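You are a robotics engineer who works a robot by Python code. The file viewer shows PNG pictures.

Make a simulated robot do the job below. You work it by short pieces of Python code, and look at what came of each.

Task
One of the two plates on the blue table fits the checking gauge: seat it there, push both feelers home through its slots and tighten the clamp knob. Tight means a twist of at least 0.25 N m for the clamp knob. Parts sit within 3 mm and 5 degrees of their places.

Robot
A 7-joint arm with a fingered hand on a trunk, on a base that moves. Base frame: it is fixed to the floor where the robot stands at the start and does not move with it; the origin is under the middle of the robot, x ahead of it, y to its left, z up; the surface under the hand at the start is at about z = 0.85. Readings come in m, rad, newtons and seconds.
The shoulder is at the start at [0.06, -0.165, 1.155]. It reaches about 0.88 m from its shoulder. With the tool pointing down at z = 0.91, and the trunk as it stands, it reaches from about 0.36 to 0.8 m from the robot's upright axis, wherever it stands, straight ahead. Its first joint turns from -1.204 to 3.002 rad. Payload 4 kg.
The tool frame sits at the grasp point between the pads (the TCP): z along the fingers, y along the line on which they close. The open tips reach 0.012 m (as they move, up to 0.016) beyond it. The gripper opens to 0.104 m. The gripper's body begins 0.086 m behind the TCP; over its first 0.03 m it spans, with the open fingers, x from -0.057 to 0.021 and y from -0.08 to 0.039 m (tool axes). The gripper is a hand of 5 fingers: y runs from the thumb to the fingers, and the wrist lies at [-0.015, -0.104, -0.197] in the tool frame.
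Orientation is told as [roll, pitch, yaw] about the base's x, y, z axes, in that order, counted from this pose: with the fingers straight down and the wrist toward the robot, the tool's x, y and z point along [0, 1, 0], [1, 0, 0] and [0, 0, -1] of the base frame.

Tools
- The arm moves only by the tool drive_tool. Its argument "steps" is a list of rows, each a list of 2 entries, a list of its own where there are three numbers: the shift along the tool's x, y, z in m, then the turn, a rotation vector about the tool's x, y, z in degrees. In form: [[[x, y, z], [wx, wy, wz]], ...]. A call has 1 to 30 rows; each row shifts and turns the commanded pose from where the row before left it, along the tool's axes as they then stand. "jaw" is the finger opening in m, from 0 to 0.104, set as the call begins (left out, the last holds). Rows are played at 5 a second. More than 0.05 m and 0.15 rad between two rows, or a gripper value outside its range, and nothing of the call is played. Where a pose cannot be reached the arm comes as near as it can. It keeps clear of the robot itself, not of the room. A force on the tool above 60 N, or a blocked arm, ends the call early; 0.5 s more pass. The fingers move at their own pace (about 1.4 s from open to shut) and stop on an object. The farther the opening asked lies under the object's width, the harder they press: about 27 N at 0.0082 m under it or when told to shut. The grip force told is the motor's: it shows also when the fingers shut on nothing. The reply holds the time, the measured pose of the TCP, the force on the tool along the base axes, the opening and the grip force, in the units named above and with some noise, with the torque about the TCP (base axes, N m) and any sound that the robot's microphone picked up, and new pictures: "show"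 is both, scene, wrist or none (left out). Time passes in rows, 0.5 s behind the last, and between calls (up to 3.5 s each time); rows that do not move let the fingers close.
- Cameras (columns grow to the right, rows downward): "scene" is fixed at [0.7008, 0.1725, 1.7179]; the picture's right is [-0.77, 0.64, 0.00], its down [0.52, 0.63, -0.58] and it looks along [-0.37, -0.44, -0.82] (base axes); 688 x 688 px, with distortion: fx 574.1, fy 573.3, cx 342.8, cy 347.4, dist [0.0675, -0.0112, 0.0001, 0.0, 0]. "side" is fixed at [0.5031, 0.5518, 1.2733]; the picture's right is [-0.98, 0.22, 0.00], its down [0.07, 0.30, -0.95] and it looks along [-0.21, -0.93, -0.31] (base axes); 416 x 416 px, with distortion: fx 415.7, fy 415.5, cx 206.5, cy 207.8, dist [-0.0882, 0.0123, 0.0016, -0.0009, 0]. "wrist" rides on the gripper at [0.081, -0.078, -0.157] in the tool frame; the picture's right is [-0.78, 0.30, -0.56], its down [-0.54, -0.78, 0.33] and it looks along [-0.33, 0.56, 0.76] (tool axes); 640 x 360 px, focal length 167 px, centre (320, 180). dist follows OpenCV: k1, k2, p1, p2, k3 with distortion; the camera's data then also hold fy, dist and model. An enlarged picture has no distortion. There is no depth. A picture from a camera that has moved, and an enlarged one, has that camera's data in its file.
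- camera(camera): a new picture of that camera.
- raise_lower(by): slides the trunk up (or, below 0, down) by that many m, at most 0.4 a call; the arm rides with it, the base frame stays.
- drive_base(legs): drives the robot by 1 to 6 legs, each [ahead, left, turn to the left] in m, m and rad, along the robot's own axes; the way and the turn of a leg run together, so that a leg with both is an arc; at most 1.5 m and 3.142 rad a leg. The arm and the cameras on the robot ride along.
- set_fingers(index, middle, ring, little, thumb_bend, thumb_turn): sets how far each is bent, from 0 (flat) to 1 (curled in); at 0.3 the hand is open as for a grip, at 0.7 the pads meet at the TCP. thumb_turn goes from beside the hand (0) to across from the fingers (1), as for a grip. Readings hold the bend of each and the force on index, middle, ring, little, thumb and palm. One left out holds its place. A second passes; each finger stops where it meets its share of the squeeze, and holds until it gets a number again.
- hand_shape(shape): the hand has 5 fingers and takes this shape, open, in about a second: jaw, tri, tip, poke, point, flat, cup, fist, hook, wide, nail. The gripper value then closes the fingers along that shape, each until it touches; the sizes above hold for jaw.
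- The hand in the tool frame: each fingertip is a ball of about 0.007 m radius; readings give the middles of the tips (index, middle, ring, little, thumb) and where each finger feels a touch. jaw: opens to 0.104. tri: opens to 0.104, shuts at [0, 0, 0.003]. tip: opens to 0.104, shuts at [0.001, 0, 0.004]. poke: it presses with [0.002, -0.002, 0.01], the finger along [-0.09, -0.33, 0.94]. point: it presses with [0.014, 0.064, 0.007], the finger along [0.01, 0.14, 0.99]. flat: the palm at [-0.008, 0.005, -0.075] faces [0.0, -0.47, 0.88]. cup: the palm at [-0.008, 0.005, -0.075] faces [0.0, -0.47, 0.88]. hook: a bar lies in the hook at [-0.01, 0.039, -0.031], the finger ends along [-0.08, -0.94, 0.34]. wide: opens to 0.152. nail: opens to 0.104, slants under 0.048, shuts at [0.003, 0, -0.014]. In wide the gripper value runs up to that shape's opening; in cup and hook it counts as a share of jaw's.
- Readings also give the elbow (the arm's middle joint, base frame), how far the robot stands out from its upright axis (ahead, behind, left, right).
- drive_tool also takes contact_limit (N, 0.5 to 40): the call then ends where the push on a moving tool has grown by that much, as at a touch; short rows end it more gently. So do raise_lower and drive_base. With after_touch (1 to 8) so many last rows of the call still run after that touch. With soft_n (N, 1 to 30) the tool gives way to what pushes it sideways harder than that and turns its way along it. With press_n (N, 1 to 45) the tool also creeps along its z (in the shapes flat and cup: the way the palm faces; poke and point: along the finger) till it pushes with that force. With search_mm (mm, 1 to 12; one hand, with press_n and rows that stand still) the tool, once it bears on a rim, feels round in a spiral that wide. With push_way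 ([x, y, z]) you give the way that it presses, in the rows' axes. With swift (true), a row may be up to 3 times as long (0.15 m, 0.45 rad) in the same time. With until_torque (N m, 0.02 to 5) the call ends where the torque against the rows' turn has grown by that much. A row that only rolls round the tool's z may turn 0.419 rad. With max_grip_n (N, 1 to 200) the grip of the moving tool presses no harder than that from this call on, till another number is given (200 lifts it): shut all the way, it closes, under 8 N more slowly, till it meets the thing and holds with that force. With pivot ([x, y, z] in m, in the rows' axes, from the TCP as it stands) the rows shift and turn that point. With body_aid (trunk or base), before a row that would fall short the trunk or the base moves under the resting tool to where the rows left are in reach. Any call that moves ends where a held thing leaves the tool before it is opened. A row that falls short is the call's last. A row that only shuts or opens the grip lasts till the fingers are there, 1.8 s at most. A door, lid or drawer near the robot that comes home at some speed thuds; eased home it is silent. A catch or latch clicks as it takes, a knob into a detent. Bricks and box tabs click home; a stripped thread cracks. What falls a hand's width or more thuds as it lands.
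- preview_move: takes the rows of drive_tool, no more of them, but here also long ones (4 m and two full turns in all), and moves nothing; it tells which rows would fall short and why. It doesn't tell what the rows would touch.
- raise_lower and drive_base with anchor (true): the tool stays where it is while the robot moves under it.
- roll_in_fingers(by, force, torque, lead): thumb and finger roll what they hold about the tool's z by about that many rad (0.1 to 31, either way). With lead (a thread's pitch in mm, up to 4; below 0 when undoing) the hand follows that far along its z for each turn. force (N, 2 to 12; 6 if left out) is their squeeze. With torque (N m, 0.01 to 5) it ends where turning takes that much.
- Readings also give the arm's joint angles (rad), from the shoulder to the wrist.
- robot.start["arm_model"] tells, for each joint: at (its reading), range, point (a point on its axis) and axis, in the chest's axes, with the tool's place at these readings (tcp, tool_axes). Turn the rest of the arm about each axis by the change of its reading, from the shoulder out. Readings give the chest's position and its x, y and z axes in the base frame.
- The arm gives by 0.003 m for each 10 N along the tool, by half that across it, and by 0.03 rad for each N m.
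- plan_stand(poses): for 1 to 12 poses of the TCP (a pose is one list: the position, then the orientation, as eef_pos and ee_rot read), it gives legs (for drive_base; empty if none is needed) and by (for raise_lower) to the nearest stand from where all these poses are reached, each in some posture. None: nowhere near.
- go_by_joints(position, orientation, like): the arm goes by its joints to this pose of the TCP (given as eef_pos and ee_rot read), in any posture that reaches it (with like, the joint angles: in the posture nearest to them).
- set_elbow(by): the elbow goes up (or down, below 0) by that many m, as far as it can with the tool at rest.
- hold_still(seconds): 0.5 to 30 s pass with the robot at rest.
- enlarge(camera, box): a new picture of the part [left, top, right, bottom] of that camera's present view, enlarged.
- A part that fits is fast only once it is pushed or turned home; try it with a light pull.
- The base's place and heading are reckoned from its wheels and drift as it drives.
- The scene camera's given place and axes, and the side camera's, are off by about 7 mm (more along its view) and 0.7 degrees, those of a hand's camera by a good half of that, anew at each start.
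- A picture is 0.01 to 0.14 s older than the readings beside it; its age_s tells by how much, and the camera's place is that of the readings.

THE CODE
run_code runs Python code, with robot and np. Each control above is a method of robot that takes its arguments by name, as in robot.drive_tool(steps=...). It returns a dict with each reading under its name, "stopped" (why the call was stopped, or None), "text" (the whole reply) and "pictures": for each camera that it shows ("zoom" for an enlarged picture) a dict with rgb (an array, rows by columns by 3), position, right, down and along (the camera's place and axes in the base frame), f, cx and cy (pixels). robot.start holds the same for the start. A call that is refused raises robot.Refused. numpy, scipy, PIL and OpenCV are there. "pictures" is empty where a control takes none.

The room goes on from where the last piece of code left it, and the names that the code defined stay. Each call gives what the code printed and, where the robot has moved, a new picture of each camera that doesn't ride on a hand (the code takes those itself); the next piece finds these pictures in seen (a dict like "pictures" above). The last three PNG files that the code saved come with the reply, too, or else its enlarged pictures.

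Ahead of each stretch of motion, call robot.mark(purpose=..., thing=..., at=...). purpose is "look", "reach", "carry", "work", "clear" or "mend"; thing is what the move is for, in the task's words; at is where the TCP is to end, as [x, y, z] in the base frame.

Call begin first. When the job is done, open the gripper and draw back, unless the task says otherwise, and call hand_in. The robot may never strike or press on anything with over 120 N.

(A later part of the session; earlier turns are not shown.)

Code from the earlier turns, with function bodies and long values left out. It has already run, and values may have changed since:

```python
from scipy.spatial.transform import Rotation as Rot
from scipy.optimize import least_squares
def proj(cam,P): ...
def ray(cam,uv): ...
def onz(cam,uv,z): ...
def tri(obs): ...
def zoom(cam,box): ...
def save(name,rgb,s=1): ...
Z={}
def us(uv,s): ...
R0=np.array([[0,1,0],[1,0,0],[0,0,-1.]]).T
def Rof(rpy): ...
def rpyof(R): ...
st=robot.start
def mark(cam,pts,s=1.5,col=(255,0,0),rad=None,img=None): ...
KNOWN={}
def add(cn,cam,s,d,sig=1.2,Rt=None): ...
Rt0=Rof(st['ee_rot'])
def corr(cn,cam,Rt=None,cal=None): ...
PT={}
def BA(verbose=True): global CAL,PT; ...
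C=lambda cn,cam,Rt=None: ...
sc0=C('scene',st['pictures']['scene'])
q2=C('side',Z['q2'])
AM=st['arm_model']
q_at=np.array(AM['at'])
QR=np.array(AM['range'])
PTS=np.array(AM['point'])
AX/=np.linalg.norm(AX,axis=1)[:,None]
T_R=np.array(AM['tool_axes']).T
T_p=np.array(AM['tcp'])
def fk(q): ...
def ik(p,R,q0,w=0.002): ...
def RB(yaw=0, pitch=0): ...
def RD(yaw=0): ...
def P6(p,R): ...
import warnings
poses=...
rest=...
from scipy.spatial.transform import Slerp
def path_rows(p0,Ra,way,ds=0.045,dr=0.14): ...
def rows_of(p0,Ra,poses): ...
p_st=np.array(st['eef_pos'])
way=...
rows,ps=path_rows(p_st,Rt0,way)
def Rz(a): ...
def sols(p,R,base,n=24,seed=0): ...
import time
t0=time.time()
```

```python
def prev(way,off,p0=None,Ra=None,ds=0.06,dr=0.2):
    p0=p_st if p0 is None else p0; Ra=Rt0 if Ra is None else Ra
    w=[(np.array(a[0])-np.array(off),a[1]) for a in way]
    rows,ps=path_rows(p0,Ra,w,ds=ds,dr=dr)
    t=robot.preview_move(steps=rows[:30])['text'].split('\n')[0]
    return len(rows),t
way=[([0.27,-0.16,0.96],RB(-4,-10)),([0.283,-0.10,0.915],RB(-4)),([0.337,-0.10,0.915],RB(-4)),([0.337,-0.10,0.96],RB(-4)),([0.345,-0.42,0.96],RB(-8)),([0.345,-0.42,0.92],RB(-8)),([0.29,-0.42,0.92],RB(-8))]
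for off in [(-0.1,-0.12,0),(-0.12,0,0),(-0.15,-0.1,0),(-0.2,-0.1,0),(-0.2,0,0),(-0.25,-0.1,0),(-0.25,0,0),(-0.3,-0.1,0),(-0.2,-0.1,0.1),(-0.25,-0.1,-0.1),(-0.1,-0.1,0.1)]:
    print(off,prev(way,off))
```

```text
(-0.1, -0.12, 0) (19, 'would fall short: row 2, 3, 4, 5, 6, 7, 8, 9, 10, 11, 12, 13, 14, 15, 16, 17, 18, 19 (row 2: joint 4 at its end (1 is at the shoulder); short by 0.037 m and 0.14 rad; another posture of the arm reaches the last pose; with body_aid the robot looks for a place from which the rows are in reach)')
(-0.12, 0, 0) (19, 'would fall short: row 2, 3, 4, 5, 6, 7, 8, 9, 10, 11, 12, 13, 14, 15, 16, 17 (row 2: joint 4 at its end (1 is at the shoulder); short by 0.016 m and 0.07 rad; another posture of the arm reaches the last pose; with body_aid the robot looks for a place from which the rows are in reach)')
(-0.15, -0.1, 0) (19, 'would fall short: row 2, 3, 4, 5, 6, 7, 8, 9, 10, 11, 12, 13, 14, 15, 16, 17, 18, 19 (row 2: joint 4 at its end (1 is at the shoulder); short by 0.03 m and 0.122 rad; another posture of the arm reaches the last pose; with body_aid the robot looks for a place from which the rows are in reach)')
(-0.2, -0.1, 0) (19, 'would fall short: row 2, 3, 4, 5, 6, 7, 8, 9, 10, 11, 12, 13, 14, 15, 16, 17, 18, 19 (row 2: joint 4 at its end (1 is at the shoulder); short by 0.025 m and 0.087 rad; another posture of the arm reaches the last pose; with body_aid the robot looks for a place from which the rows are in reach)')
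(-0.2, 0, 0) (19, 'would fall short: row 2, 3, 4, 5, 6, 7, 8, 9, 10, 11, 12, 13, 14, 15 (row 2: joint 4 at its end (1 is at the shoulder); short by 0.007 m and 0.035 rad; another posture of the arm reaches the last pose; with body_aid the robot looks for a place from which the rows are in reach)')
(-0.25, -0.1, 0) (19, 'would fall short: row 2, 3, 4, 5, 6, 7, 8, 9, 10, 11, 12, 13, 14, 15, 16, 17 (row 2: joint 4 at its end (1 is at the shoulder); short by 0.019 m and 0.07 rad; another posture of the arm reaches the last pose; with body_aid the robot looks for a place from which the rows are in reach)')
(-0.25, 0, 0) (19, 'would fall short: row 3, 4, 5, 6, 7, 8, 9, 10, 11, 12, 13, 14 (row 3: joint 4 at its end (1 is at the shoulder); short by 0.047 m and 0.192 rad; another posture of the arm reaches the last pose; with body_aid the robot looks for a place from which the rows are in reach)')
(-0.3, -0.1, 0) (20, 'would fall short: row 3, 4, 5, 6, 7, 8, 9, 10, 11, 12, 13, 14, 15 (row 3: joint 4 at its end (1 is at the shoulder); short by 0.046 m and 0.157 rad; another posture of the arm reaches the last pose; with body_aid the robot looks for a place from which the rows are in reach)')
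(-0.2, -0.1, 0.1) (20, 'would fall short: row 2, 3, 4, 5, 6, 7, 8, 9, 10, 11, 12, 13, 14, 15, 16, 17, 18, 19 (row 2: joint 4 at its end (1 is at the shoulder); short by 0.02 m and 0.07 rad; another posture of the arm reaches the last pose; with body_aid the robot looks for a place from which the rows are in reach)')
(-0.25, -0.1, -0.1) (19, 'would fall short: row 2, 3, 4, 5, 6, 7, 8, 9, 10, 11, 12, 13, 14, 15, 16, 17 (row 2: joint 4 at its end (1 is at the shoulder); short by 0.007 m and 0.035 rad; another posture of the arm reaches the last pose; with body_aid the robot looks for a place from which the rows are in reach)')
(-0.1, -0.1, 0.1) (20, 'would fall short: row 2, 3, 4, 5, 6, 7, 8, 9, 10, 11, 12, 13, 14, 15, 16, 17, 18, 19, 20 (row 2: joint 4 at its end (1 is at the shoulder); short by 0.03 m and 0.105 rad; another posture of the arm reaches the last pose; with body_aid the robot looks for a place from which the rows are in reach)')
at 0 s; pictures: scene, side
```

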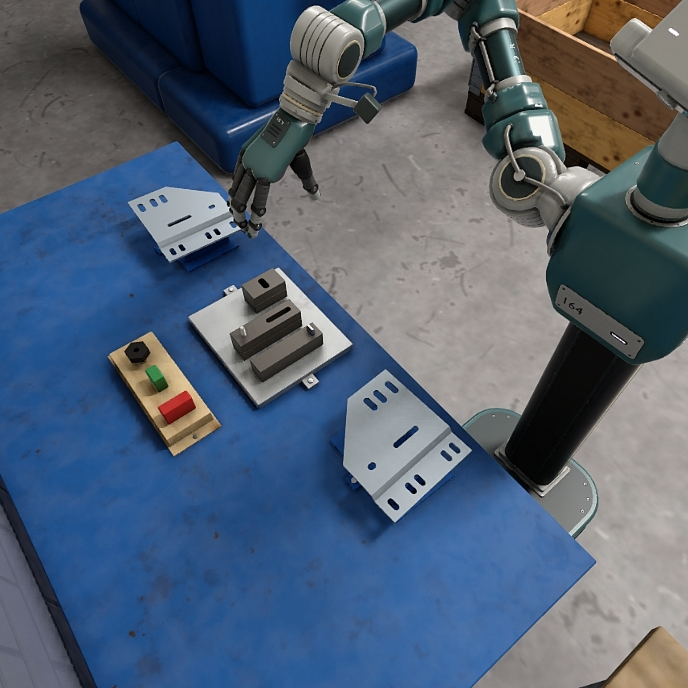

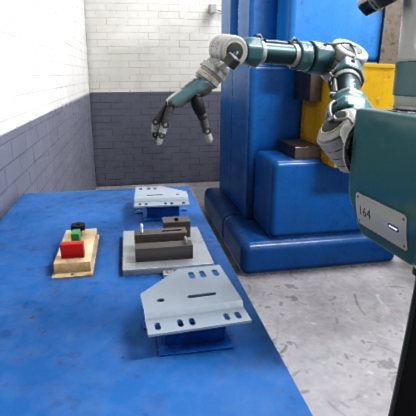

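```python
CH0=np.array([0,-0.0034,1.1553])
def jpath(qa,qb,ch,n):
    out=[]
    for i in range(1,n+1):
        p,R,js=fk(qa+(qb-qa)*i/n); out.append((p+ch,R))
    return out
for off in [(-0.12,-0.12,0),(-0.2,-0.1,0),(-0.25,-0.1,0)]:
    off=np.array(off); pre=np.array([0.27,-0.10,0.925])
    qb,e=ik(pre-off-CH0,RB(-4),np.array([0.0,0.5,-0.85,2.0,1.1,1.0,-1.2]))
    ps=jpath(q_at,qb,CH0+off,12)
    print(off,np.round(qb,2),e)
    if off[0]==-0.2:
        for p,R in ps: print(np.round(p,3),np.round(R[:,2],2),np.round(R[:,1],2))
    w=ps+[([0.337,-0.10,0.915],RB(-4)),([0.337,-0.10,0.96],RB(-4)),([0.345,-0.42,0.96],RB(-8)),([0.345,-0.42,0.92],RB(-8)),([0.29,-0.42,0.92],RB(-8))]
    print(prev(w,off,ds=0.1,dr=0.4))
```

```text
[-0.12 -0.12  0.  ] [-0.14  0.32 -1.    1.95  0.94  1.18 -1.3 ] 7.2781795348850695e-06
(20, 'every row is in reach')
[-0.2 -0.1  0. ] [ 0.01  0.31 -0.89  1.85  1.06  1.1  -1.23] 6.4147850728680995e-06
[ 0.205 -0.465  1.103] [ 0.11  0.02 -0.99] [0.98 0.18 0.11]
[ 0.253 -0.44   1.07 ] [ 0.23  0.07 -0.97] [0.91 0.33 0.24]
[ 0.293 -0.407  1.036] [ 0.35  0.13 -0.93] [0.82 0.44 0.37]
[ 0.324 -0.37   1.005] [ 0.46  0.21 -0.86] [0.71 0.5  0.5 ]
[ 0.346 -0.328  0.976] [ 0.57  0.28 -0.77] [0.59 0.51 0.63]
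[ 0.358 -0.286  0.952] [ 0.67  0.34 -0.66] [0.47 0.49 0.74]
[ 0.361 -0.244  0.934] [ 0.76  0.37 -0.53] [0.36 0.43 0.83]
[ 0.356 -0.204  0.922] [ 0.84  0.37 -0.39] [0.26 0.36 0.9 ]
[ 0.343 -0.169  0.915] [ 0.91  0.32 -0.25] [0.17 0.27 0.95]
[ 0.324 -0.14   0.914] [ 0.96  0.23 -0.14] [0.1  0.18 0.98]
[ 0.299 -0.117  0.918] [ 0.99  0.1  -0.05] [0.04 0.09 1.  ]
[ 0.27  -0.1    0.925] [ 1.   -0.07 -0.  ] [0. 0. 1.]
(20, 'every row is in reach')
[-0.25 -0.1   0.  ] [ 0.12  0.27 -0.86  1.74  1.1   1.06 -1.19] 8.942192727895338e-06
(20, 'every row is in reach')
at 0 s; pictures: scene, side
```

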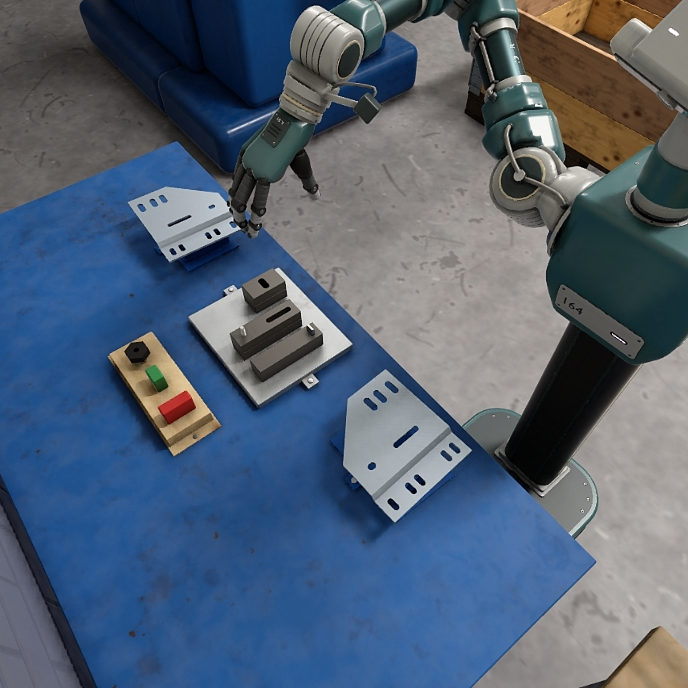

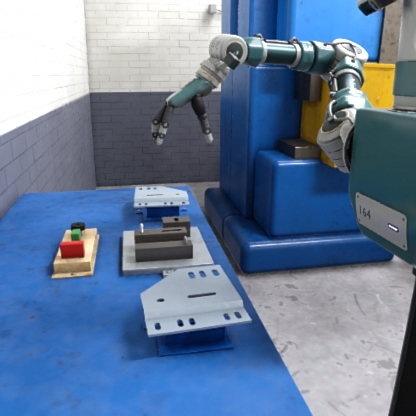

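```python
def bez(ctrl,Ra,Rb,n,rs=lambda t:t):
    ctrl=[np.array(c,float) for c in ctrl]; sl=Slerp([0,1],Rot.from_matrix([Ra,Rb])); out=[]
    T=np.linspace(0,1,400); 
    def at(t):
        c=ctrl
        while len(c)>1: c=[a+(b-a)*t for a,b in zip(c[:-1],c[1:])]
        return c[0]
    Pp=np.array([at(t) for t in T]); s=np.r_[0,np.cumsum(np.linalg.norm(np.diff(Pp,axis=0),axis=1))]; s/=s[-1]
    for i in range(1,n+1):
        u=i/n; out.append((at(np.interp(u,s,T)),sl(min(1,max(0,rs(u)))).as_matrix()))
    return out
WR=np.array([-0.015,-0.104,-0.197])
for off in [(-0.12,-0.12,0),(-0.12,-0.06,0),(-0.15,-0.08,0),(-0.2,-0.05,0)]:
    off=np.array(off); p0=p_st+off
    ps=bez([p0,[0.29,p0[1]-0.02,0.98],[0.27,-0.35,0.93],[0.27,-0.10,0.925]],Rt0,RB(-4),14)
    sh=np.array([0.06,-0.165,1.155])+off
    print(off,np.round([np.linalg.norm(p+R@WR-sh) for p,R in ps],2))
    w=ps+[([0.337,-0.10,0.915],RB(-4)),([0.337,-0.10,0.96],RB(-4)),([0.345,-0.42,0.96],RB(-8)),([0.345,-0.42,0.92],RB(-8)),([0.29,-0.42,0.92],RB(-8))]
    print(prev(w,off,ds=0.1,dr=0.4))
def lean(R,deg): return Rot.from_euler('y',-deg,degrees=True).as_matrix()@R
for base in [(-0.12,-0.12,0)]:
    for nm,p,R in [('red-90',[0.616,-0.362,0.90],RD(-92)),('red-90 l15',[0.616,-0.362,0.90],lean(RD(-92),15)),('redG l15',[0.384,-0.391,0.935],lean(RD(-92),15)),('green',[0.614,-0.425,0.90],RD(-2)),('greenG',[0.361,-0.468,0.935],RD(-2)),('knob',[0.612,-0.485,0.90],RD(-15)),('knobG',[0.456,-0.393,0.935],RD(-45))]:
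        for q,m,e in sorted(sols(p,R,np.array(base),n=10),key=lambda t:-t[1])[:3]: print(nm,np.round(q,2),round(m,2),np.round(e,2))
```

```text
[-0.12 -0.12  0.  ] [0.32 0.29 0.27 0.24 0.21 0.2  0.2  0.21 0.23 0.25 0.29 0.33 0.36 0.4 ]
(22, 'would fall short: row 4, 5, 6, 7, 8, 9, 10, 11, 12, 13, 14, 15, 16, 17, 18, 19, 20 (row 4: joint 4 at its end (1 is at the shoulder); short by 0.013 m and 0.035 rad; another posture of the arm reaches the last pose; with body_aid the robot looks for a place from which the rows are in reach)')
[-0.12 -0.06  0.  ] [0.32 0.3  0.28 0.25 0.23 0.22 0.21 0.22 0.23 0.25 0.28 0.31 0.35 0.38]
(22, 'would fall short: row 5, 6, 7, 8, 9, 10, 11, 12, 13, 14, 15, 16, 17, 18, 19 (row 5: joint 4 at its end (1 is at the shoulder); short by 0.022 m and 0.07 rad; another posture of the arm reaches the last pose; with body_aid the robot looks for a place from which the rows are in reach)')
[-0.15 -0.08  0.  ] [0.33 0.31 0.28 0.26 0.24 0.23 0.23 0.23 0.24 0.27 0.3  0.33 0.36 0.4 ]
(22, 'would fall short: row 6, 7, 8, 9, 10, 11, 12, 13, 14, 15, 16, 17, 18 (row 6: joint 4 at its end (1 is at the shoulder); short by 0.036 m and 0.105 rad; another posture of the arm reaches the last pose; with body_aid the robot looks for a place from which the rows are in reach)')
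[-0.2  -0.05  0.  ] [0.33 0.32 0.31 0.29 0.28 0.27 0.27 0.27 0.28 0.3  0.32 0.35 0.38 0.41]
(22, 'every row is in reach')
red-90 l15 [ 1.6   0.34 -1.92  0.84 -1.99  1.49 -0.87] 0.52 [ 0.27 -0.38  1.16]
red-90 l15 [ 1.58  0.35 -1.88  0.84  1.12 -1.5   2.26] 0.5 [ 0.27 -0.38  1.15]
red-90 l15 [ 1.05 -0.   -0.11  0.84 -0.56 -1.69  1.63] 0.32 [ 0.25 -0.28  1.01]
redG l15 [ 1.97  0.88 -2.17  2.03 -1.95  1.69 -0.34] 0.31 [ 0.16 -0.54  1.23]
redG l15 [-0.98  2.38  0.71  2.03  1.3  -1.52  2.86] 0.14 [ 0.16 -0.51  1.29]
redG l15 [ 0.55 -0.28  0.21  2.03  2.1   1.9  -2.23] 0.11 [ 0.13 -0.19  0.89]
green [ 1.39  0.76 -1.41  1.04  1.21 -0.92  0.39] 1.01 [ 0.2  -0.5   1.11]
green [ 1.04  0.58 -0.59  1.04  0.73 -1.21  0.17] 0.8 [ 0.2  -0.46  1.02]
green [ 1.61  0.75 -1.85  1.04 -1.68  0.76 -2.7 ] 0.31 [ 0.2  -0.5   1.16]
greenG [-0.29  1.82  0.05  2.07 -1.96  0.74 -2.31] 0.45 [-0.02 -0.61  1.23]
greenG [-0.33  1.74  0.14  2.07  1.17 -0.82  0.79] 0.45 [-0.02 -0.62  1.21]
greenG [ 0.14  1.34 -0.07  2.07  1.07 -1.19  0.58] 0.45 [-0.03 -0.62  1.08]
knob [ 1.37  0.79 -1.37  0.98  1.1  -0.97  0.55] 0.95 [ 0.19 -0.51  1.11]
knob [ 1.06  0.63 -0.59  0.98  0.65 -1.2   0.33] 0.8 [ 0.19 -0.47  1.03]
knob [ 0.97  0.44 -0.15  0.98  0.32 -1.3   0.13] 0.7 [ 0.21 -0.43  1.  ]
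knobG [ 1.77  0.96 -1.91  1.83 -2.15  1.45 -1.41] 0.56 [ 0.15 -0.55  1.19]
knobG [ 1.75  0.96 -1.88  1.83  0.99 -1.46  1.73] 0.55 [ 0.15 -0.55  1.19]
knobG [ 0.67 -0.13  0.25  1.83 -0.61 -1.81  0.24] 0.2 [ 0.16 -0.25  0.9 ]
at 0 s; pictures: scene, side
```

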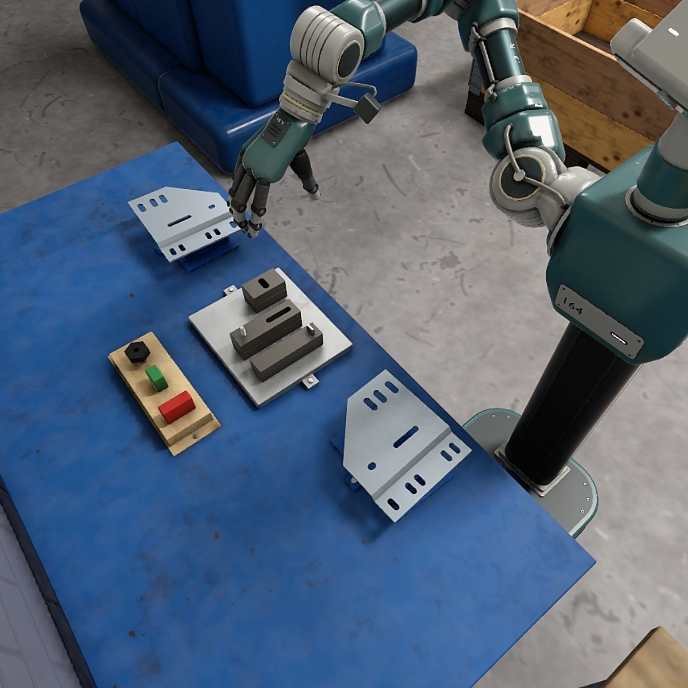

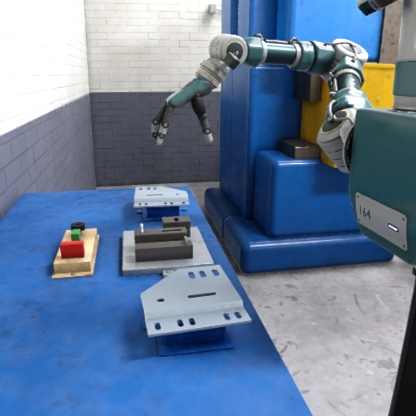

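```python
for off in [(-0.15,-0.13,0),(-0.14,-0.14,0),(-0.16,-0.16,0)]:
    off=np.array(off); p0=p_st+off
    ps=bez([p0,[0.42,-0.42,1.08],[0.33,-0.17,1.02],[0.26,-0.11,0.97],[0.265,-0.10,0.925]],Rt0,RB(-4),14,rs=lambda u:u*1.05)
    sh=np.array([0.06,-0.165,1.155])+off
    print(off,np.round([np.linalg.norm(p+R@WR-sh) for p,R in ps],2))
    if off[0]==-0.15:
        q=q_at.copy()
        for p,R in ps:
            q,e=ik(p-off-CH0,R,q); print(np.round(p,3),np.round(q,2),round(e,4))
    w=ps+[([0.337,-0.10,0.915],RB(-4)),([0.337,-0.10,0.96],RB(-4)),([0.345,-0.42,0.96],RB(-8)),([0.345,-0.42,0.92],RB(-8)),([0.29,-0.42,0.92],RB(-8)),([0.29,-0.42,1.0],RB(-8,-10)),([0.5,-0.40,1.0],RB(-4,-70)),([0.616,-0.362,0.90],RD(-2)),([0.612,-0.485,0.90],RD(-15))]
    print(prev(w,off,ds=0.2,dr=0.6))
```

```text
[-0.15 -0.13  0.  ] [0.33 0.31 0.29 0.26 0.24 0.22 0.21 0.22 0.23 0.26 0.29 0.33 0.38 0.42]
[ 0.234 -0.5    1.123] [ 0.75  2.19 -0.55  2.21  1.86 -0.81  0.35] 0.0
[ 0.264 -0.478  1.113] [ 0.7   2.14 -0.53  2.29  1.6  -0.69  0.6 ] 0.0
[ 0.289 -0.451  1.103] [ 0.72  1.99 -0.53  2.36  1.23 -0.72  0.9 ] 0.0
[ 0.309 -0.42   1.091] [ 0.74  1.82 -0.57  2.45  0.87 -0.83  1.14] 0.0
[ 0.322 -0.386  1.079] [ 0.71  1.65 -0.6   2.51  0.55 -0.97  1.3 ] 0.0022
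[ 0.33  -0.351  1.067] [ 0.64  1.42 -0.61  2.51  0.28 -1.09  1.31] 0.0193
[ 0.333 -0.315  1.054] [ 0.53  1.18 -0.66  2.51 -0.07 -1.2   1.29] 0.029
[ 0.331 -0.279  1.041] [ 0.41  0.96 -0.75  2.51 -0.47 -1.26  1.25] 0.0255
[ 0.325 -0.243  1.027] [ 0.33  0.81 -0.86  2.51 -0.79 -1.28  1.24] 0.0093
[ 0.316 -0.209  1.013] [ 0.28  0.71 -0.98  2.46 -1.08 -1.27  1.28] 0.0
[ 0.303 -0.176  0.997] [ 0.25  0.61 -1.1   2.34 -1.37 -1.27  1.38] 0.0
[ 0.289 -0.145  0.979] [ 0.24  0.53 -1.2   2.2  -1.61 -1.31  1.49] 0.0
[ 0.273 -0.118  0.957] [ 0.24  0.46 -1.29  2.04 -1.82 -1.39  1.6 ] 0.0
[ 0.265 -0.1    0.925] [ 0.23  0.4  -1.34  1.9  -1.91 -1.45  1.68] 0.0
(25, 'would fall short: row 5, 6, 7, 8, 9, 10, 11, 12, 13, 14, 15, 16, 17, 18, 19, 20, 21 (row 5: joint 4 at its end (1 is at the shoulder); short by 0.006 m and 0.017 rad; another posture of the arm reaches the last pose; with body_aid the robot looks for a place from which the rows are in reach)')
[-0.14 -0.14  0.  ] [0.33 0.31 0.28 0.26 0.23 0.21 0.2  0.21 0.23 0.26 0.29 0.33 0.38 0.42]
(25, 'would fall short: row 5, 6, 7, 8, 9, 10, 11, 12, 13, 14, 15, 16, 17, 18, 19, 20, 21, 22 (row 5: joint 4 at its end (1 is at the shoulder); short by 0.02 m and 0.07 rad; another posture of the arm reaches the last pose; with body_aid the robot looks for a place from which the rows are in reach)')
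[-0.16 -0.16  0.  ] [0.33 0.31 0.28 0.26 0.24 0.22 0.22 0.23 0.24 0.27 0.31 0.35 0.4  0.44]
(25, 'would fall short: row 5, 6, 7, 8, 9, 10, 11, 12, 13, 14, 15, 16, 17, 18, 19, 20, 21, 22 (row 5: joint 4 at its end (1 is at the shoulder); short by 0.009 m and 0.035 rad; another posture of the arm reaches the last pose; with body_aid the robot looks for a place from which the rows are in reach)')
at 0 s; pictures: scene, side
```

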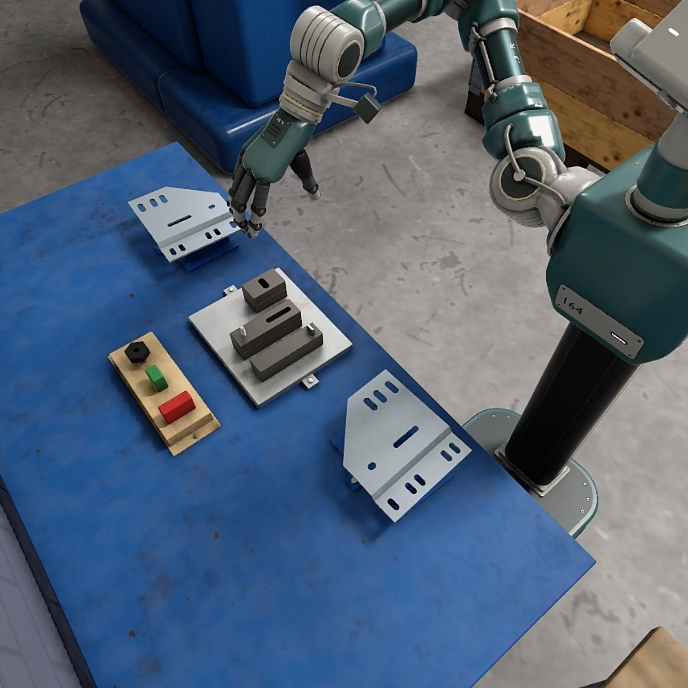

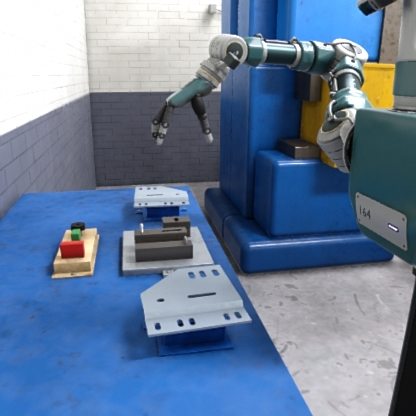

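```python
off=np.array([-0.15,-0.14,0.])
for nm,p,R in [('red',[0.616,-0.362,0.90],RD(-2)),('knob',[0.612,-0.485,0.90],RD(-15)),('knob30',[0.612,-0.485,0.90],RD(-35)),('knobUp',[0.612,-0.485,0.97],RD(-35)),('knobG',[0.456,-0.393,0.935],RD(-35)),('knobG+',[0.456,-0.393,0.935],RD(35))]:
    for q,m,e in sorted(sols(p,R,off,n=8),key=lambda t:-t[1])[:2]: print(nm,np.round(q,2),round(m,2),np.round(e,2))
ps=bez([p_st,[0.43,-0.29,1.05],[0.37,-0.17,1.0],[0.255,-0.11,0.98],[0.265,-0.10,0.925]],Rt0,RB(-4),14,rs=lambda u:u*1.05)
sh=np.array([0.06,-0.165,1.155])+off
q,e=ik(p_st-off-CH0,Rt0,q_at); print(np.round(q,2))
for p,R in ps:
    q,e=ik(p-off-CH0,R,q); print(np.round(p,3),np.round(q,2),round(e,4),round(np.linalg.norm(p+R@WR-sh),2))
w=[(p_st,Rt0)]+ps+[([0.337,-0.10,0.915],RB(-4)),([0.337,-0.10,0.96],RB(-4)),([0.345,-0.42,0.96],RB(-8)),([0.345,-0.42,0.92],RB(-8)),([0.29,-0.42,0.92],RB(-8)),([0.29,-0.42,0.98],RB(-8,-10)),([0.45,-0.40,1.02],RB(-4,-50)),([0.616,-0.362,0.90],RD(-2)),([0.612,-0.485,0.90],RD(-15))]
print(prev(w,off,ds=0.25,dr=0.7))
```

```text
red [ 1.41  0.56 -1.42  0.93  1.14 -0.95  0.49] 0.89 [ 0.21 -0.47  1.11]
red [ 1.58  0.55 -1.81  0.93 -1.75  0.8  -2.59] 0.41 [ 0.21 -0.47  1.15]
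knob [ 1.4   0.66 -1.39  0.8   1.14 -0.94  0.5 ] 0.76 [ 0.19 -0.5   1.11]
knob [ 1.09  0.43 -0.35  0.8   0.4  -1.2   0.2 ] 0.76 [ 0.2  -0.44  1.03]
knob30 [ 1.47  0.59 -1.55  0.78  1.02 -1.06  0.96] 0.75 [ 0.2  -0.48  1.13]
knob30 [ 1.53  0.59 -1.71  0.78 -2.01  1.01 -2.15] 0.75 [ 0.2  -0.48  1.14]
knobUp [ 1.59  0.61 -1.57  0.81  1.08 -1.16  0.91] 0.77 [ 0.2  -0.48  1.16]
knobUp [ 1.64  0.6  -1.71  0.81 -1.97  1.12 -2.21] 0.77 [ 0.2  -0.48  1.17]
knobG [ 1.72  0.91 -1.84  1.75 -2.16  1.35 -1.58] 0.66 [ 0.13 -0.56  1.18]
knobG [ 1.68  0.92 -1.79  1.75  0.96 -1.37  1.54] 0.64 [ 0.13 -0.56  1.18]
knobG+ [ 0.71  0.52 -0.06  1.56 -2.26  1.67  2.72] 0.28 [ 0.12 -0.47  0.95]
knobG+ [-0.9   2.35  0.42  1.56 -0.61  0.41  2.54] 0.22 [ 0.11 -0.54  1.29]
[-0.1   2.57  0.09  2.    2.15 -0.58  0.56]
[ 0.364 -0.368  1.116] [-0.13  2.57  0.12  2.09  1.77 -0.45  0.95] 0.0 0.37
[ 0.375 -0.347  1.1  ] [-0.22  2.45  0.25  2.18  1.23 -0.56  1.43] 0.0 0.34
[ 0.381 -0.324  1.084] [-0.36  2.36  0.38  2.27  0.87 -0.74  1.72] 0.0 0.32
[ 0.384 -0.299  1.069] [-0.52  2.35  0.49  2.34  0.59 -0.93  1.95] 0.0 0.29
[ 0.382 -0.275  1.055] [-0.68  2.41  0.56  2.4   0.37 -1.14  2.13] 0.0 0.28
[ 0.376 -0.25   1.041] [-0.83  2.5   0.61  2.44  0.21 -1.39  2.26] 0.0 0.27
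[ 0.367 -0.227  1.028] [-1.04  2.57  0.7   2.45  0.07 -1.65  2.27] 0.0 0.26
[ 0.355 -0.204  1.016] [-1.15  2.57  0.72  2.47 -0.09 -1.78  2.23] 0.0213 0.27
[ 0.34  -0.182  1.005] [-1.15  2.57  0.66  2.5  -0.22 -1.82  2.24] 0.0564 0.28
[ 0.323 -0.162  0.993] [-1.15  2.57  0.6   2.51 -0.35 -1.85  2.24] 0.0913 0.3
[ 0.306 -0.143  0.981] [-1.15  2.57  0.54  2.51 -0.49 -1.88  2.24] 0.1263 0.32
[ 0.287 -0.126  0.968] [-1.15  2.57  0.48  2.51 -0.63 -1.9   2.22] 0.1613 0.36
[ 0.271 -0.11   0.95 ] [-1.15  2.57  0.42  2.51 -0.76 -1.93  2.19] 0.1966 0.39
[ 0.265 -0.1    0.925] [-1.15  2.57  0.38  2.51 -0.81 -1.91  2.19] 0.2222 0.42
(26, 'every row is in reach')
at 0 s; pictures: scene, side
```

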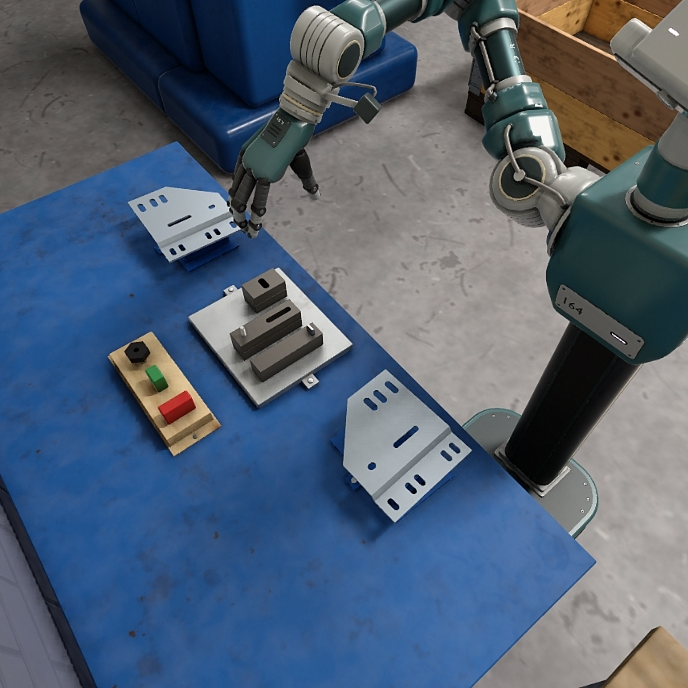

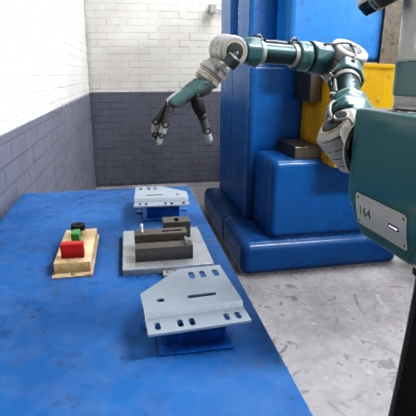

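```python
robot.mark(purpose='reach',thing='plate',at=[0.20,-0.528,1.131])
r=robot.drive_base(legs=[[-0.15,-0.14,0.0]])
print(r['text']); last=r
w1=robot.camera(camera='wrist')['pictures']['wrist']; save('a.png',w1['rgb'],2)
```

```text
clock: 2.1
eef_pos: [0.2011, -0.528, 1.1305]
ee_rot: [0.004, 0.0, 0.0]
contact_force: [0.8, -0.1, -0.8]
ft_torque: [0.01, -0.02, -0.01]
grip_width: 0.1033
grip_force: 0.0
shape: jaw
bend: [0.3, 0.3, 0.3, 0.3, 0.3, 0.97]
finger forces: [0.0, 0.0, 0.1, 0.0, 0.0, 0.0]
fingertips: [[0.0067, 0.0577, 0.0028], [-0.0111, 0.0589, 0.0042], [-0.0278, 0.0589, -0.0001], [-0.0425, 0.0575, -0.0186], [-0.0004, -0.0589, 0.0026]]
joint angles: [0.794, 2.232, -0.534, 2.166, 2.011, -0.97, 0.223]
elbow: [-0.2195, -0.5785, 1.3106]
trunk travel left (down, up): [-0.65, 0.26]
robot x, y, heading: [-0.1499, -0.1389, 0.002]
stands out: [0.426, 0.24, 0.24, 0.517]
chest position: [-0.1511, -0.1449, 1.1556]
chest axes: [[1.0, 0.0005, 0.0], [-0.0005, 1.0, 0.004], [0.0, -0.004, 1.0]]
at 2 s; pictures: scene, side, a.png
```

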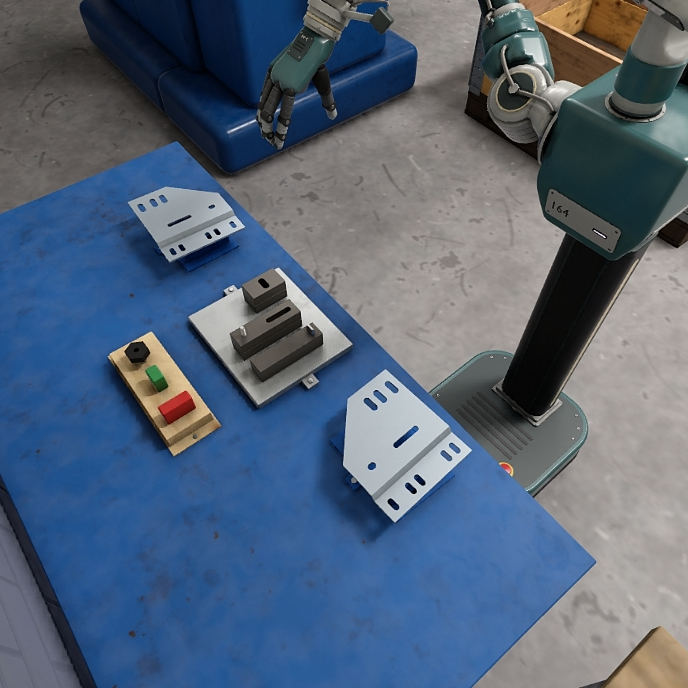

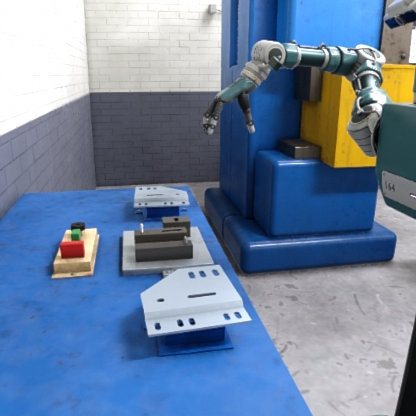

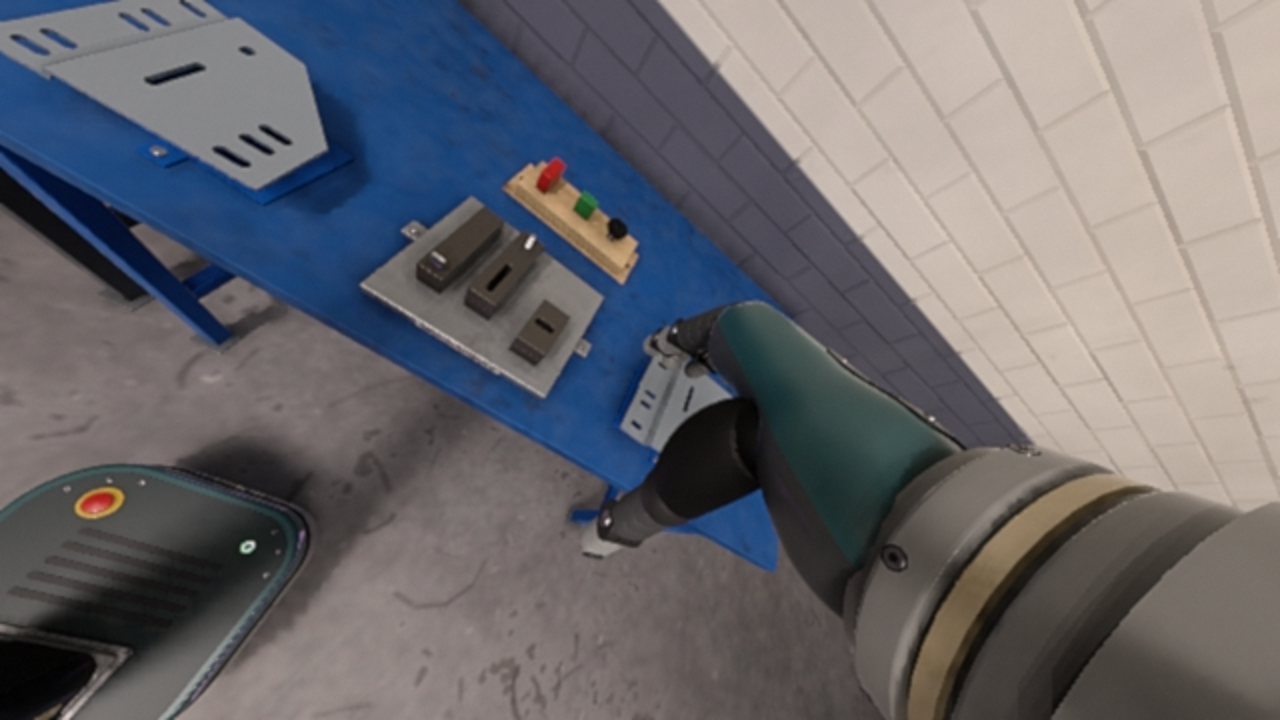

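```python
def pose(r): return np.array(r['eef_pos']),Rof(r['ee_rot'])
def tipsw(r):
    p,R=pose(r); return p+np.array(r['fingertips'])@R.T
def boxat(cn,P,half,Rt=None):
    cam=corr(cn,st['pictures'][cn],Rt) if cn!='wrist' else corr(cn,robot.camera(camera='wrist')['pictures']['wrist'],Rt)
    uv=proj(cam,P)[0]; H,W=cam['rgb'].shape[:2]
    hx,hy=(half,half) if cn!='wrist' else (half*16/9,half)
    u=min(max(uv[0],hx),W-hx); v=min(max(uv[1],hy),H-hy)
    return [int(round(u-hx)),int(round(v-hy)),int(round(u+hx)),int(round(v+hy))]
def look(cn,P,half,Rt=None):
    return zoom(cn,boxat(cn,P,half,Rt))
p1,Rt1=pose(last); t1=tipsw(last)
Z['h1_sc']=look('scene',p1+[0,0,0.03],58); Z['h1_sd']=look('side',p1+[0,0,0.03],35); Z['g1_w']=look('wrist',[0.45,-0.42,0.9],62,Rt1)
save('a.png',mark(C('scene',Z['h1_sc']),t1,1.5,rad=0.007));save('b.png',mark(C('side',Z['h1_sd']),t1,2.5,rad=0.007))
names=[n for n in PT if n[0]!='t']
save('c.png',mark(C('wrist',Z['g1_w'],Rt1),np.array([PT[n] for n in names]),2))
print(proj(C('scene',Z['h1_sc']),t1)*1.5,proj(C('side',Z['h1_sd']),t1)*2.5)
for n in names:
    uv=(proj(C('wrist',Z['g1_w'],Rt1),PT[n])[0]+.5)*2-.5
    if 0<uv[0]<1280 and 0<uv[1]<720: print(n,np.round(uv),end='; ')
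```

```text
[[304.8473 810.9138]
 [243.4328 774.9054]
 [188.19   713.0512]
 [136.1566 585.6009]
 [771.3222 548.3188]] [[208.4134 720.7291]
 [180.3239 716.117 ]
 [160.709  681.2625]
 [151.2673 571.5346]
 [812.3979 698.2211]]
A1 [725. 515.]; A2 [654. 626.]; A3 [569. 570.]; A3b [543. 607.]; A4 [650. 462.]; B1 [655. 311.]; B2 [508. 480.]; B3 [429. 427.]; B4 [591. 262.]; C1 [536. 237.]; C2 [355. 408.]; C3 [280. 358.]; C3b [275. 401.]; C4 [478. 194.]; K1 [919. 301.]; K2 [875. 373.]; K3 [573. 125.]; K4 [645.  64.]; K5 [529. 139.]; K6 [610.  73.]; Lsl [519. 401.]; P2 [21. 25.]; Ssl [651. 540.]; knob [867. 254.]; kscrew [586. 114.]; pin [345. 340.]; stand1 [99. 53.]; stud [618. 279.];
at 2 s; pictures: a.png, b.png, c.png
```

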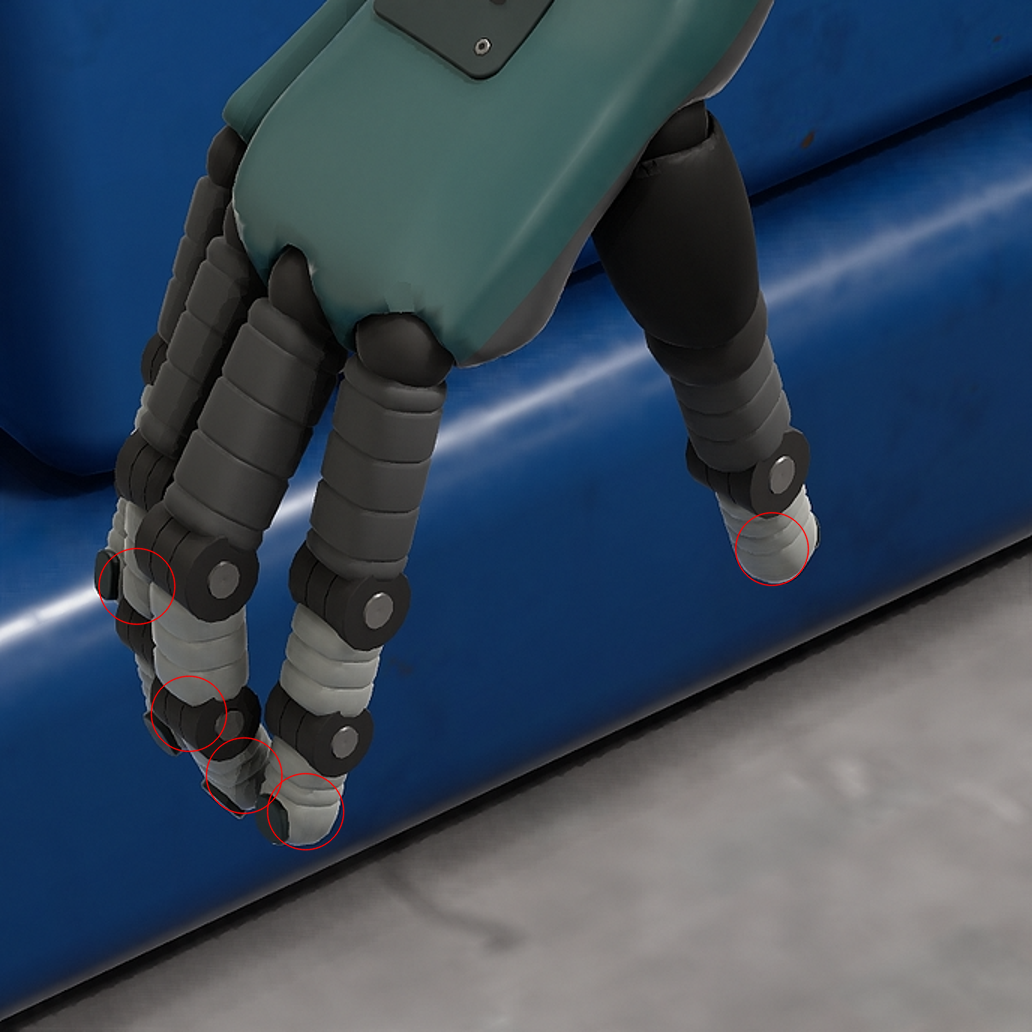

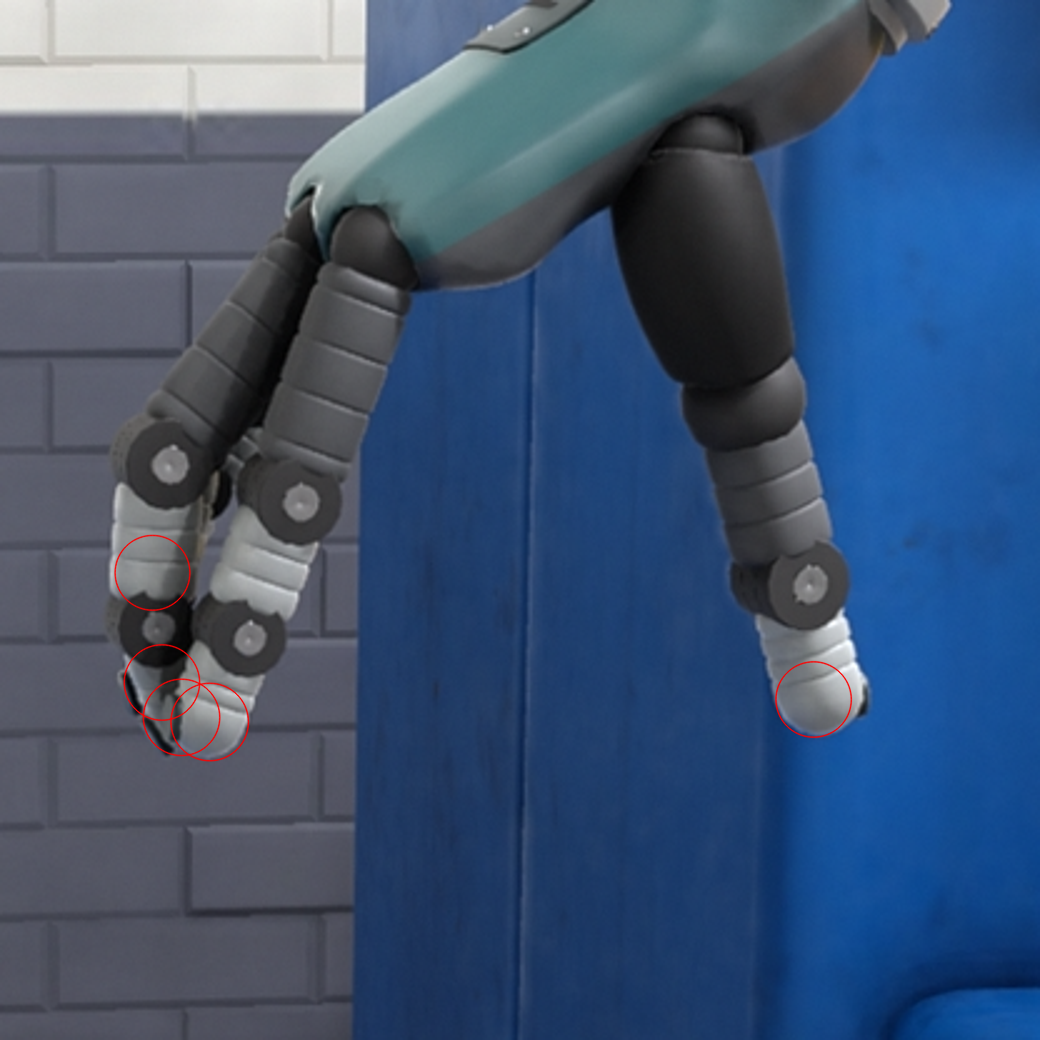

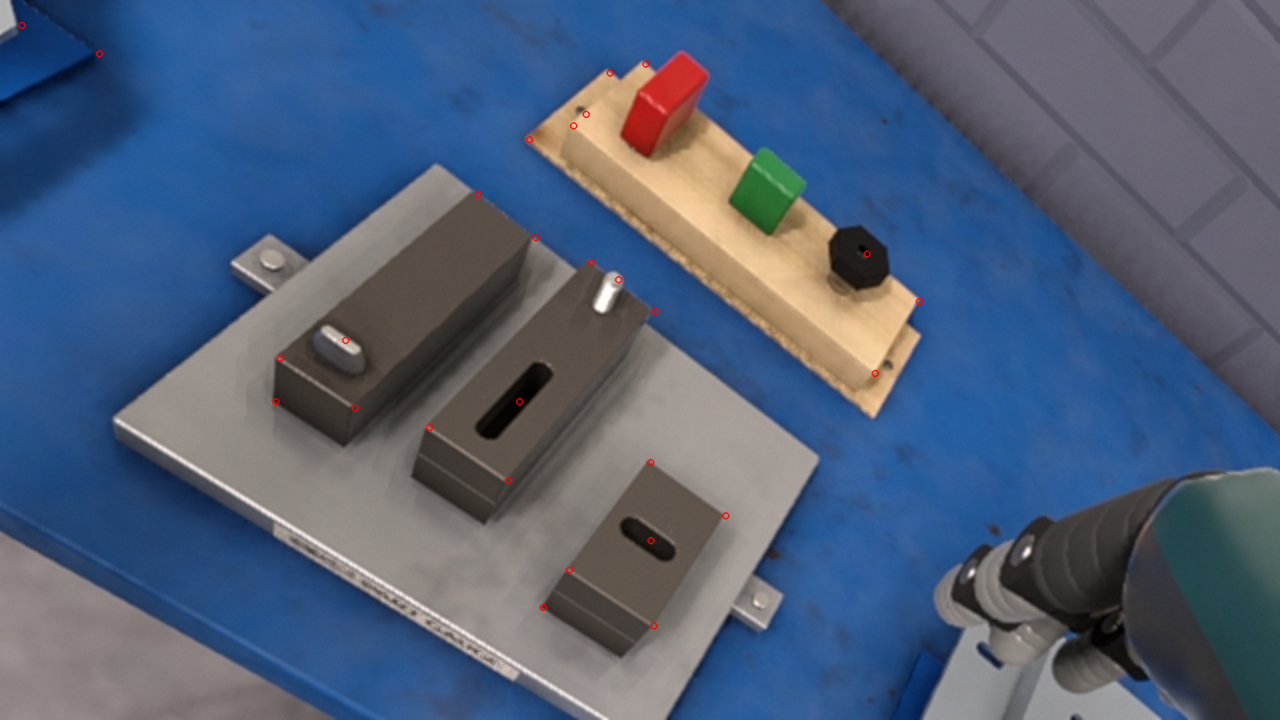

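```python
add('scene',Z['h1_sc'],1.5,{'t1i':(303,808),'t1t':(775,546)},3)
add('side',Z['h1_sd'],2.5,{'t1i':(207,720),'t1t':(817,696)},1.5)
KNOWN.update({'t1i':(t1[0],0.001),'t1t':(t1[4],0.001)})
def curve(ctrl,Ra,Rb,ds=0.045,dr=0.135,rs=lambda u:u,ease=(2,3)):
    """eased Bezier; returns poses"""
    dense=bez(ctrl,Ra,Rb,300,rs); dense=[(np.array(ctrl[0],float),Ra)]+dense
    c=[0]
    for (a,A),(b,B) in zip(dense[:-1],dense[1:]): c.append(c[-1]+max(np.linalg.norm(b-a)/ds,Rot.from_matrix(A.T@B).magnitude()/dr))
    c=np.array(c); n=1
    while True:
        w=np.ones(n)
        for i in range(n): w[i]=min(1,(i+1)/(ease[0]+1),(n-i)/(ease[1]+1))
        if w.sum()>=c[-1]: break
        n+=1
    s=np.cumsum(w)/w.sum()*c[-1]; out=[]
    for v in s:
        x=np.interp(v,c,np.arange(len(c))); i=min(int(x),len(c)-2); f=x-i
        out.append((dense[i][0]*(1-f)+dense[i+1][0]*f,Slerp([0,1],Rot.from_matrix([dense[i][1],dense[i+1][1]]))(min(1,f)).as_matrix()))
    return out
CMD=[p1.copy(),Rt0.copy()]; CMD=[p1.copy(),Rof([0,0,0])]
def brief(r):
    keep=('clock','eef_pos','contact_force','ft_torque','grip','bend','finger','joint','elbow','trunk','shape')
    drop=('stands out','chest','robot x')
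    print('\n'.join(l for l in r['text'].split('\n') if not l.startswith(drop)))
def play(poses,**kw):
    global last
    rows=rows_of(CMD[0],CMD[1],poses)
    last=robot.drive_tool(steps=rows,**kw)
    p,R=pose(last)
    if last['stopped'] is None and 'press_n' not in kw and 'soft_n' not in kw: CMD[0],CMD[1]=np.array(poses[-1][0],float),poses[-1][1]
    else: CMD[0],CMD[1]=p,R
    print('stopped:',last['stopped'],'| err mm',np.round((p-poses[-1][0])*1000,1),'deg',np.round(Rot.from_matrix(R@poses[-1][1].T).as_rotvec(degrees=True),2))
    brief(last); return last
PRE=np.array([0.272,-0.104,0.9175]); RP=RB(-3)
ps=curve([p1,[0.47,-0.40,1.09],[0.42,-0.17,1.01],[0.262,-0.115,0.99],PRE],CMD[1],RP,rs=lambda u:(u-0.08)/0.88)
sh=np.array([0.06,-0.165,1.155])+off
for p,R in ps: print(np.round(p,3),round(np.linalg.norm(p+R@WR-sh),2),np.round(p+R@[0,-0.03,0.01],3))
pv=robot.preview_move(steps=rows_of(CMD[0],CMD[1],ps))['text']; print(pv)
if pv.startswith('every'):
    robot.mark(purpose='reach',thing='plate',at=[0.331,-0.104,0.917])
    play(ps,jaw=0.034)
```

```text
[ 0.214 -0.522  1.128] 0.35 [ 0.184 -0.522  1.118]
[ 0.24  -0.507  1.124] 0.35 [ 0.21  -0.507  1.114]
[ 0.276 -0.483  1.116] 0.34 [ 0.247 -0.483  1.103]
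[ 0.309 -0.455  1.107] 0.32 [ 0.282 -0.455  1.09 ]
[ 0.337 -0.423  1.096] 0.3 [ 0.313 -0.423  1.076]
[ 0.359 -0.387  1.084] 0.28 [ 0.338 -0.387  1.06 ]
[ 0.374 -0.348  1.07 ] 0.27 [ 0.356 -0.348  1.044]
[ 0.381 -0.307  1.056] 0.26 [ 0.367 -0.307  1.027]
[ 0.379 -0.266  1.04 ] 0.26 [ 0.368 -0.266  1.01 ]
[ 0.368 -0.226  1.024] 0.27 [ 0.362 -0.226  0.993]
[ 0.35  -0.189  1.008] 0.3 [ 0.348 -0.19   0.976]
[ 0.326 -0.157  0.99 ] 0.33 [ 0.328 -0.157  0.958]
[ 0.299 -0.13   0.969] 0.36 [ 0.305 -0.13   0.938]
[ 0.279 -0.113  0.948] 0.4 [ 0.288 -0.114  0.917]
[ 0.272 -0.106  0.928] 0.42 [ 0.282 -0.107  0.898]
[ 0.272 -0.104  0.918] 0.43 [ 0.282 -0.105  0.888]
every row is in reach
fingertips at the last pose, as now bent (base frame): [[0.274, -0.096, 0.977], [0.275, -0.113, 0.978], [0.27, -0.129, 0.978], [0.25, -0.143, 0.976], [0.273, -0.101, 0.86]]
stopped: None | err mm [-1.4  1.4  2.1] deg [-0.05  0.09  0.14]
clock: 6.7
eef_pos: [0.2706, -0.1026, 0.9196]
ee_rot: [-0.579, -1.569, 0.529]
contact_force: [-0.7, 0.4, -0.1]
ft_torque: [0.02, 0.0, -0.01]
grip_width: 0.0336
grip_force: 0.1
shape: jaw
bend: [0.57, 0.57, 0.57, 0.57, 0.57, 1.0]
finger forces: [0.1, 0.0, 0.0, 0.0, 0.0, 0.0]
fingertips: [[0.0056, 0.0239, 0.0041], [-0.0102, 0.0245, 0.0045], [-0.0269, 0.0249, 0.0], [-0.0421, 0.0275, -0.0125], [-0.0001, -0.0251, 0.0024]]
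joint angles: [0.216, 0.377, -1.307, 1.862, -1.925, -1.412, 1.712]
elbow: [-0.0151, -0.4114, 0.839]
joints allow a turn about the tool's z of: [1.92, -2.967]
trunk travel left (down, up): [-0.65, 0.26]
at 7 s; pictures: scene, side
```

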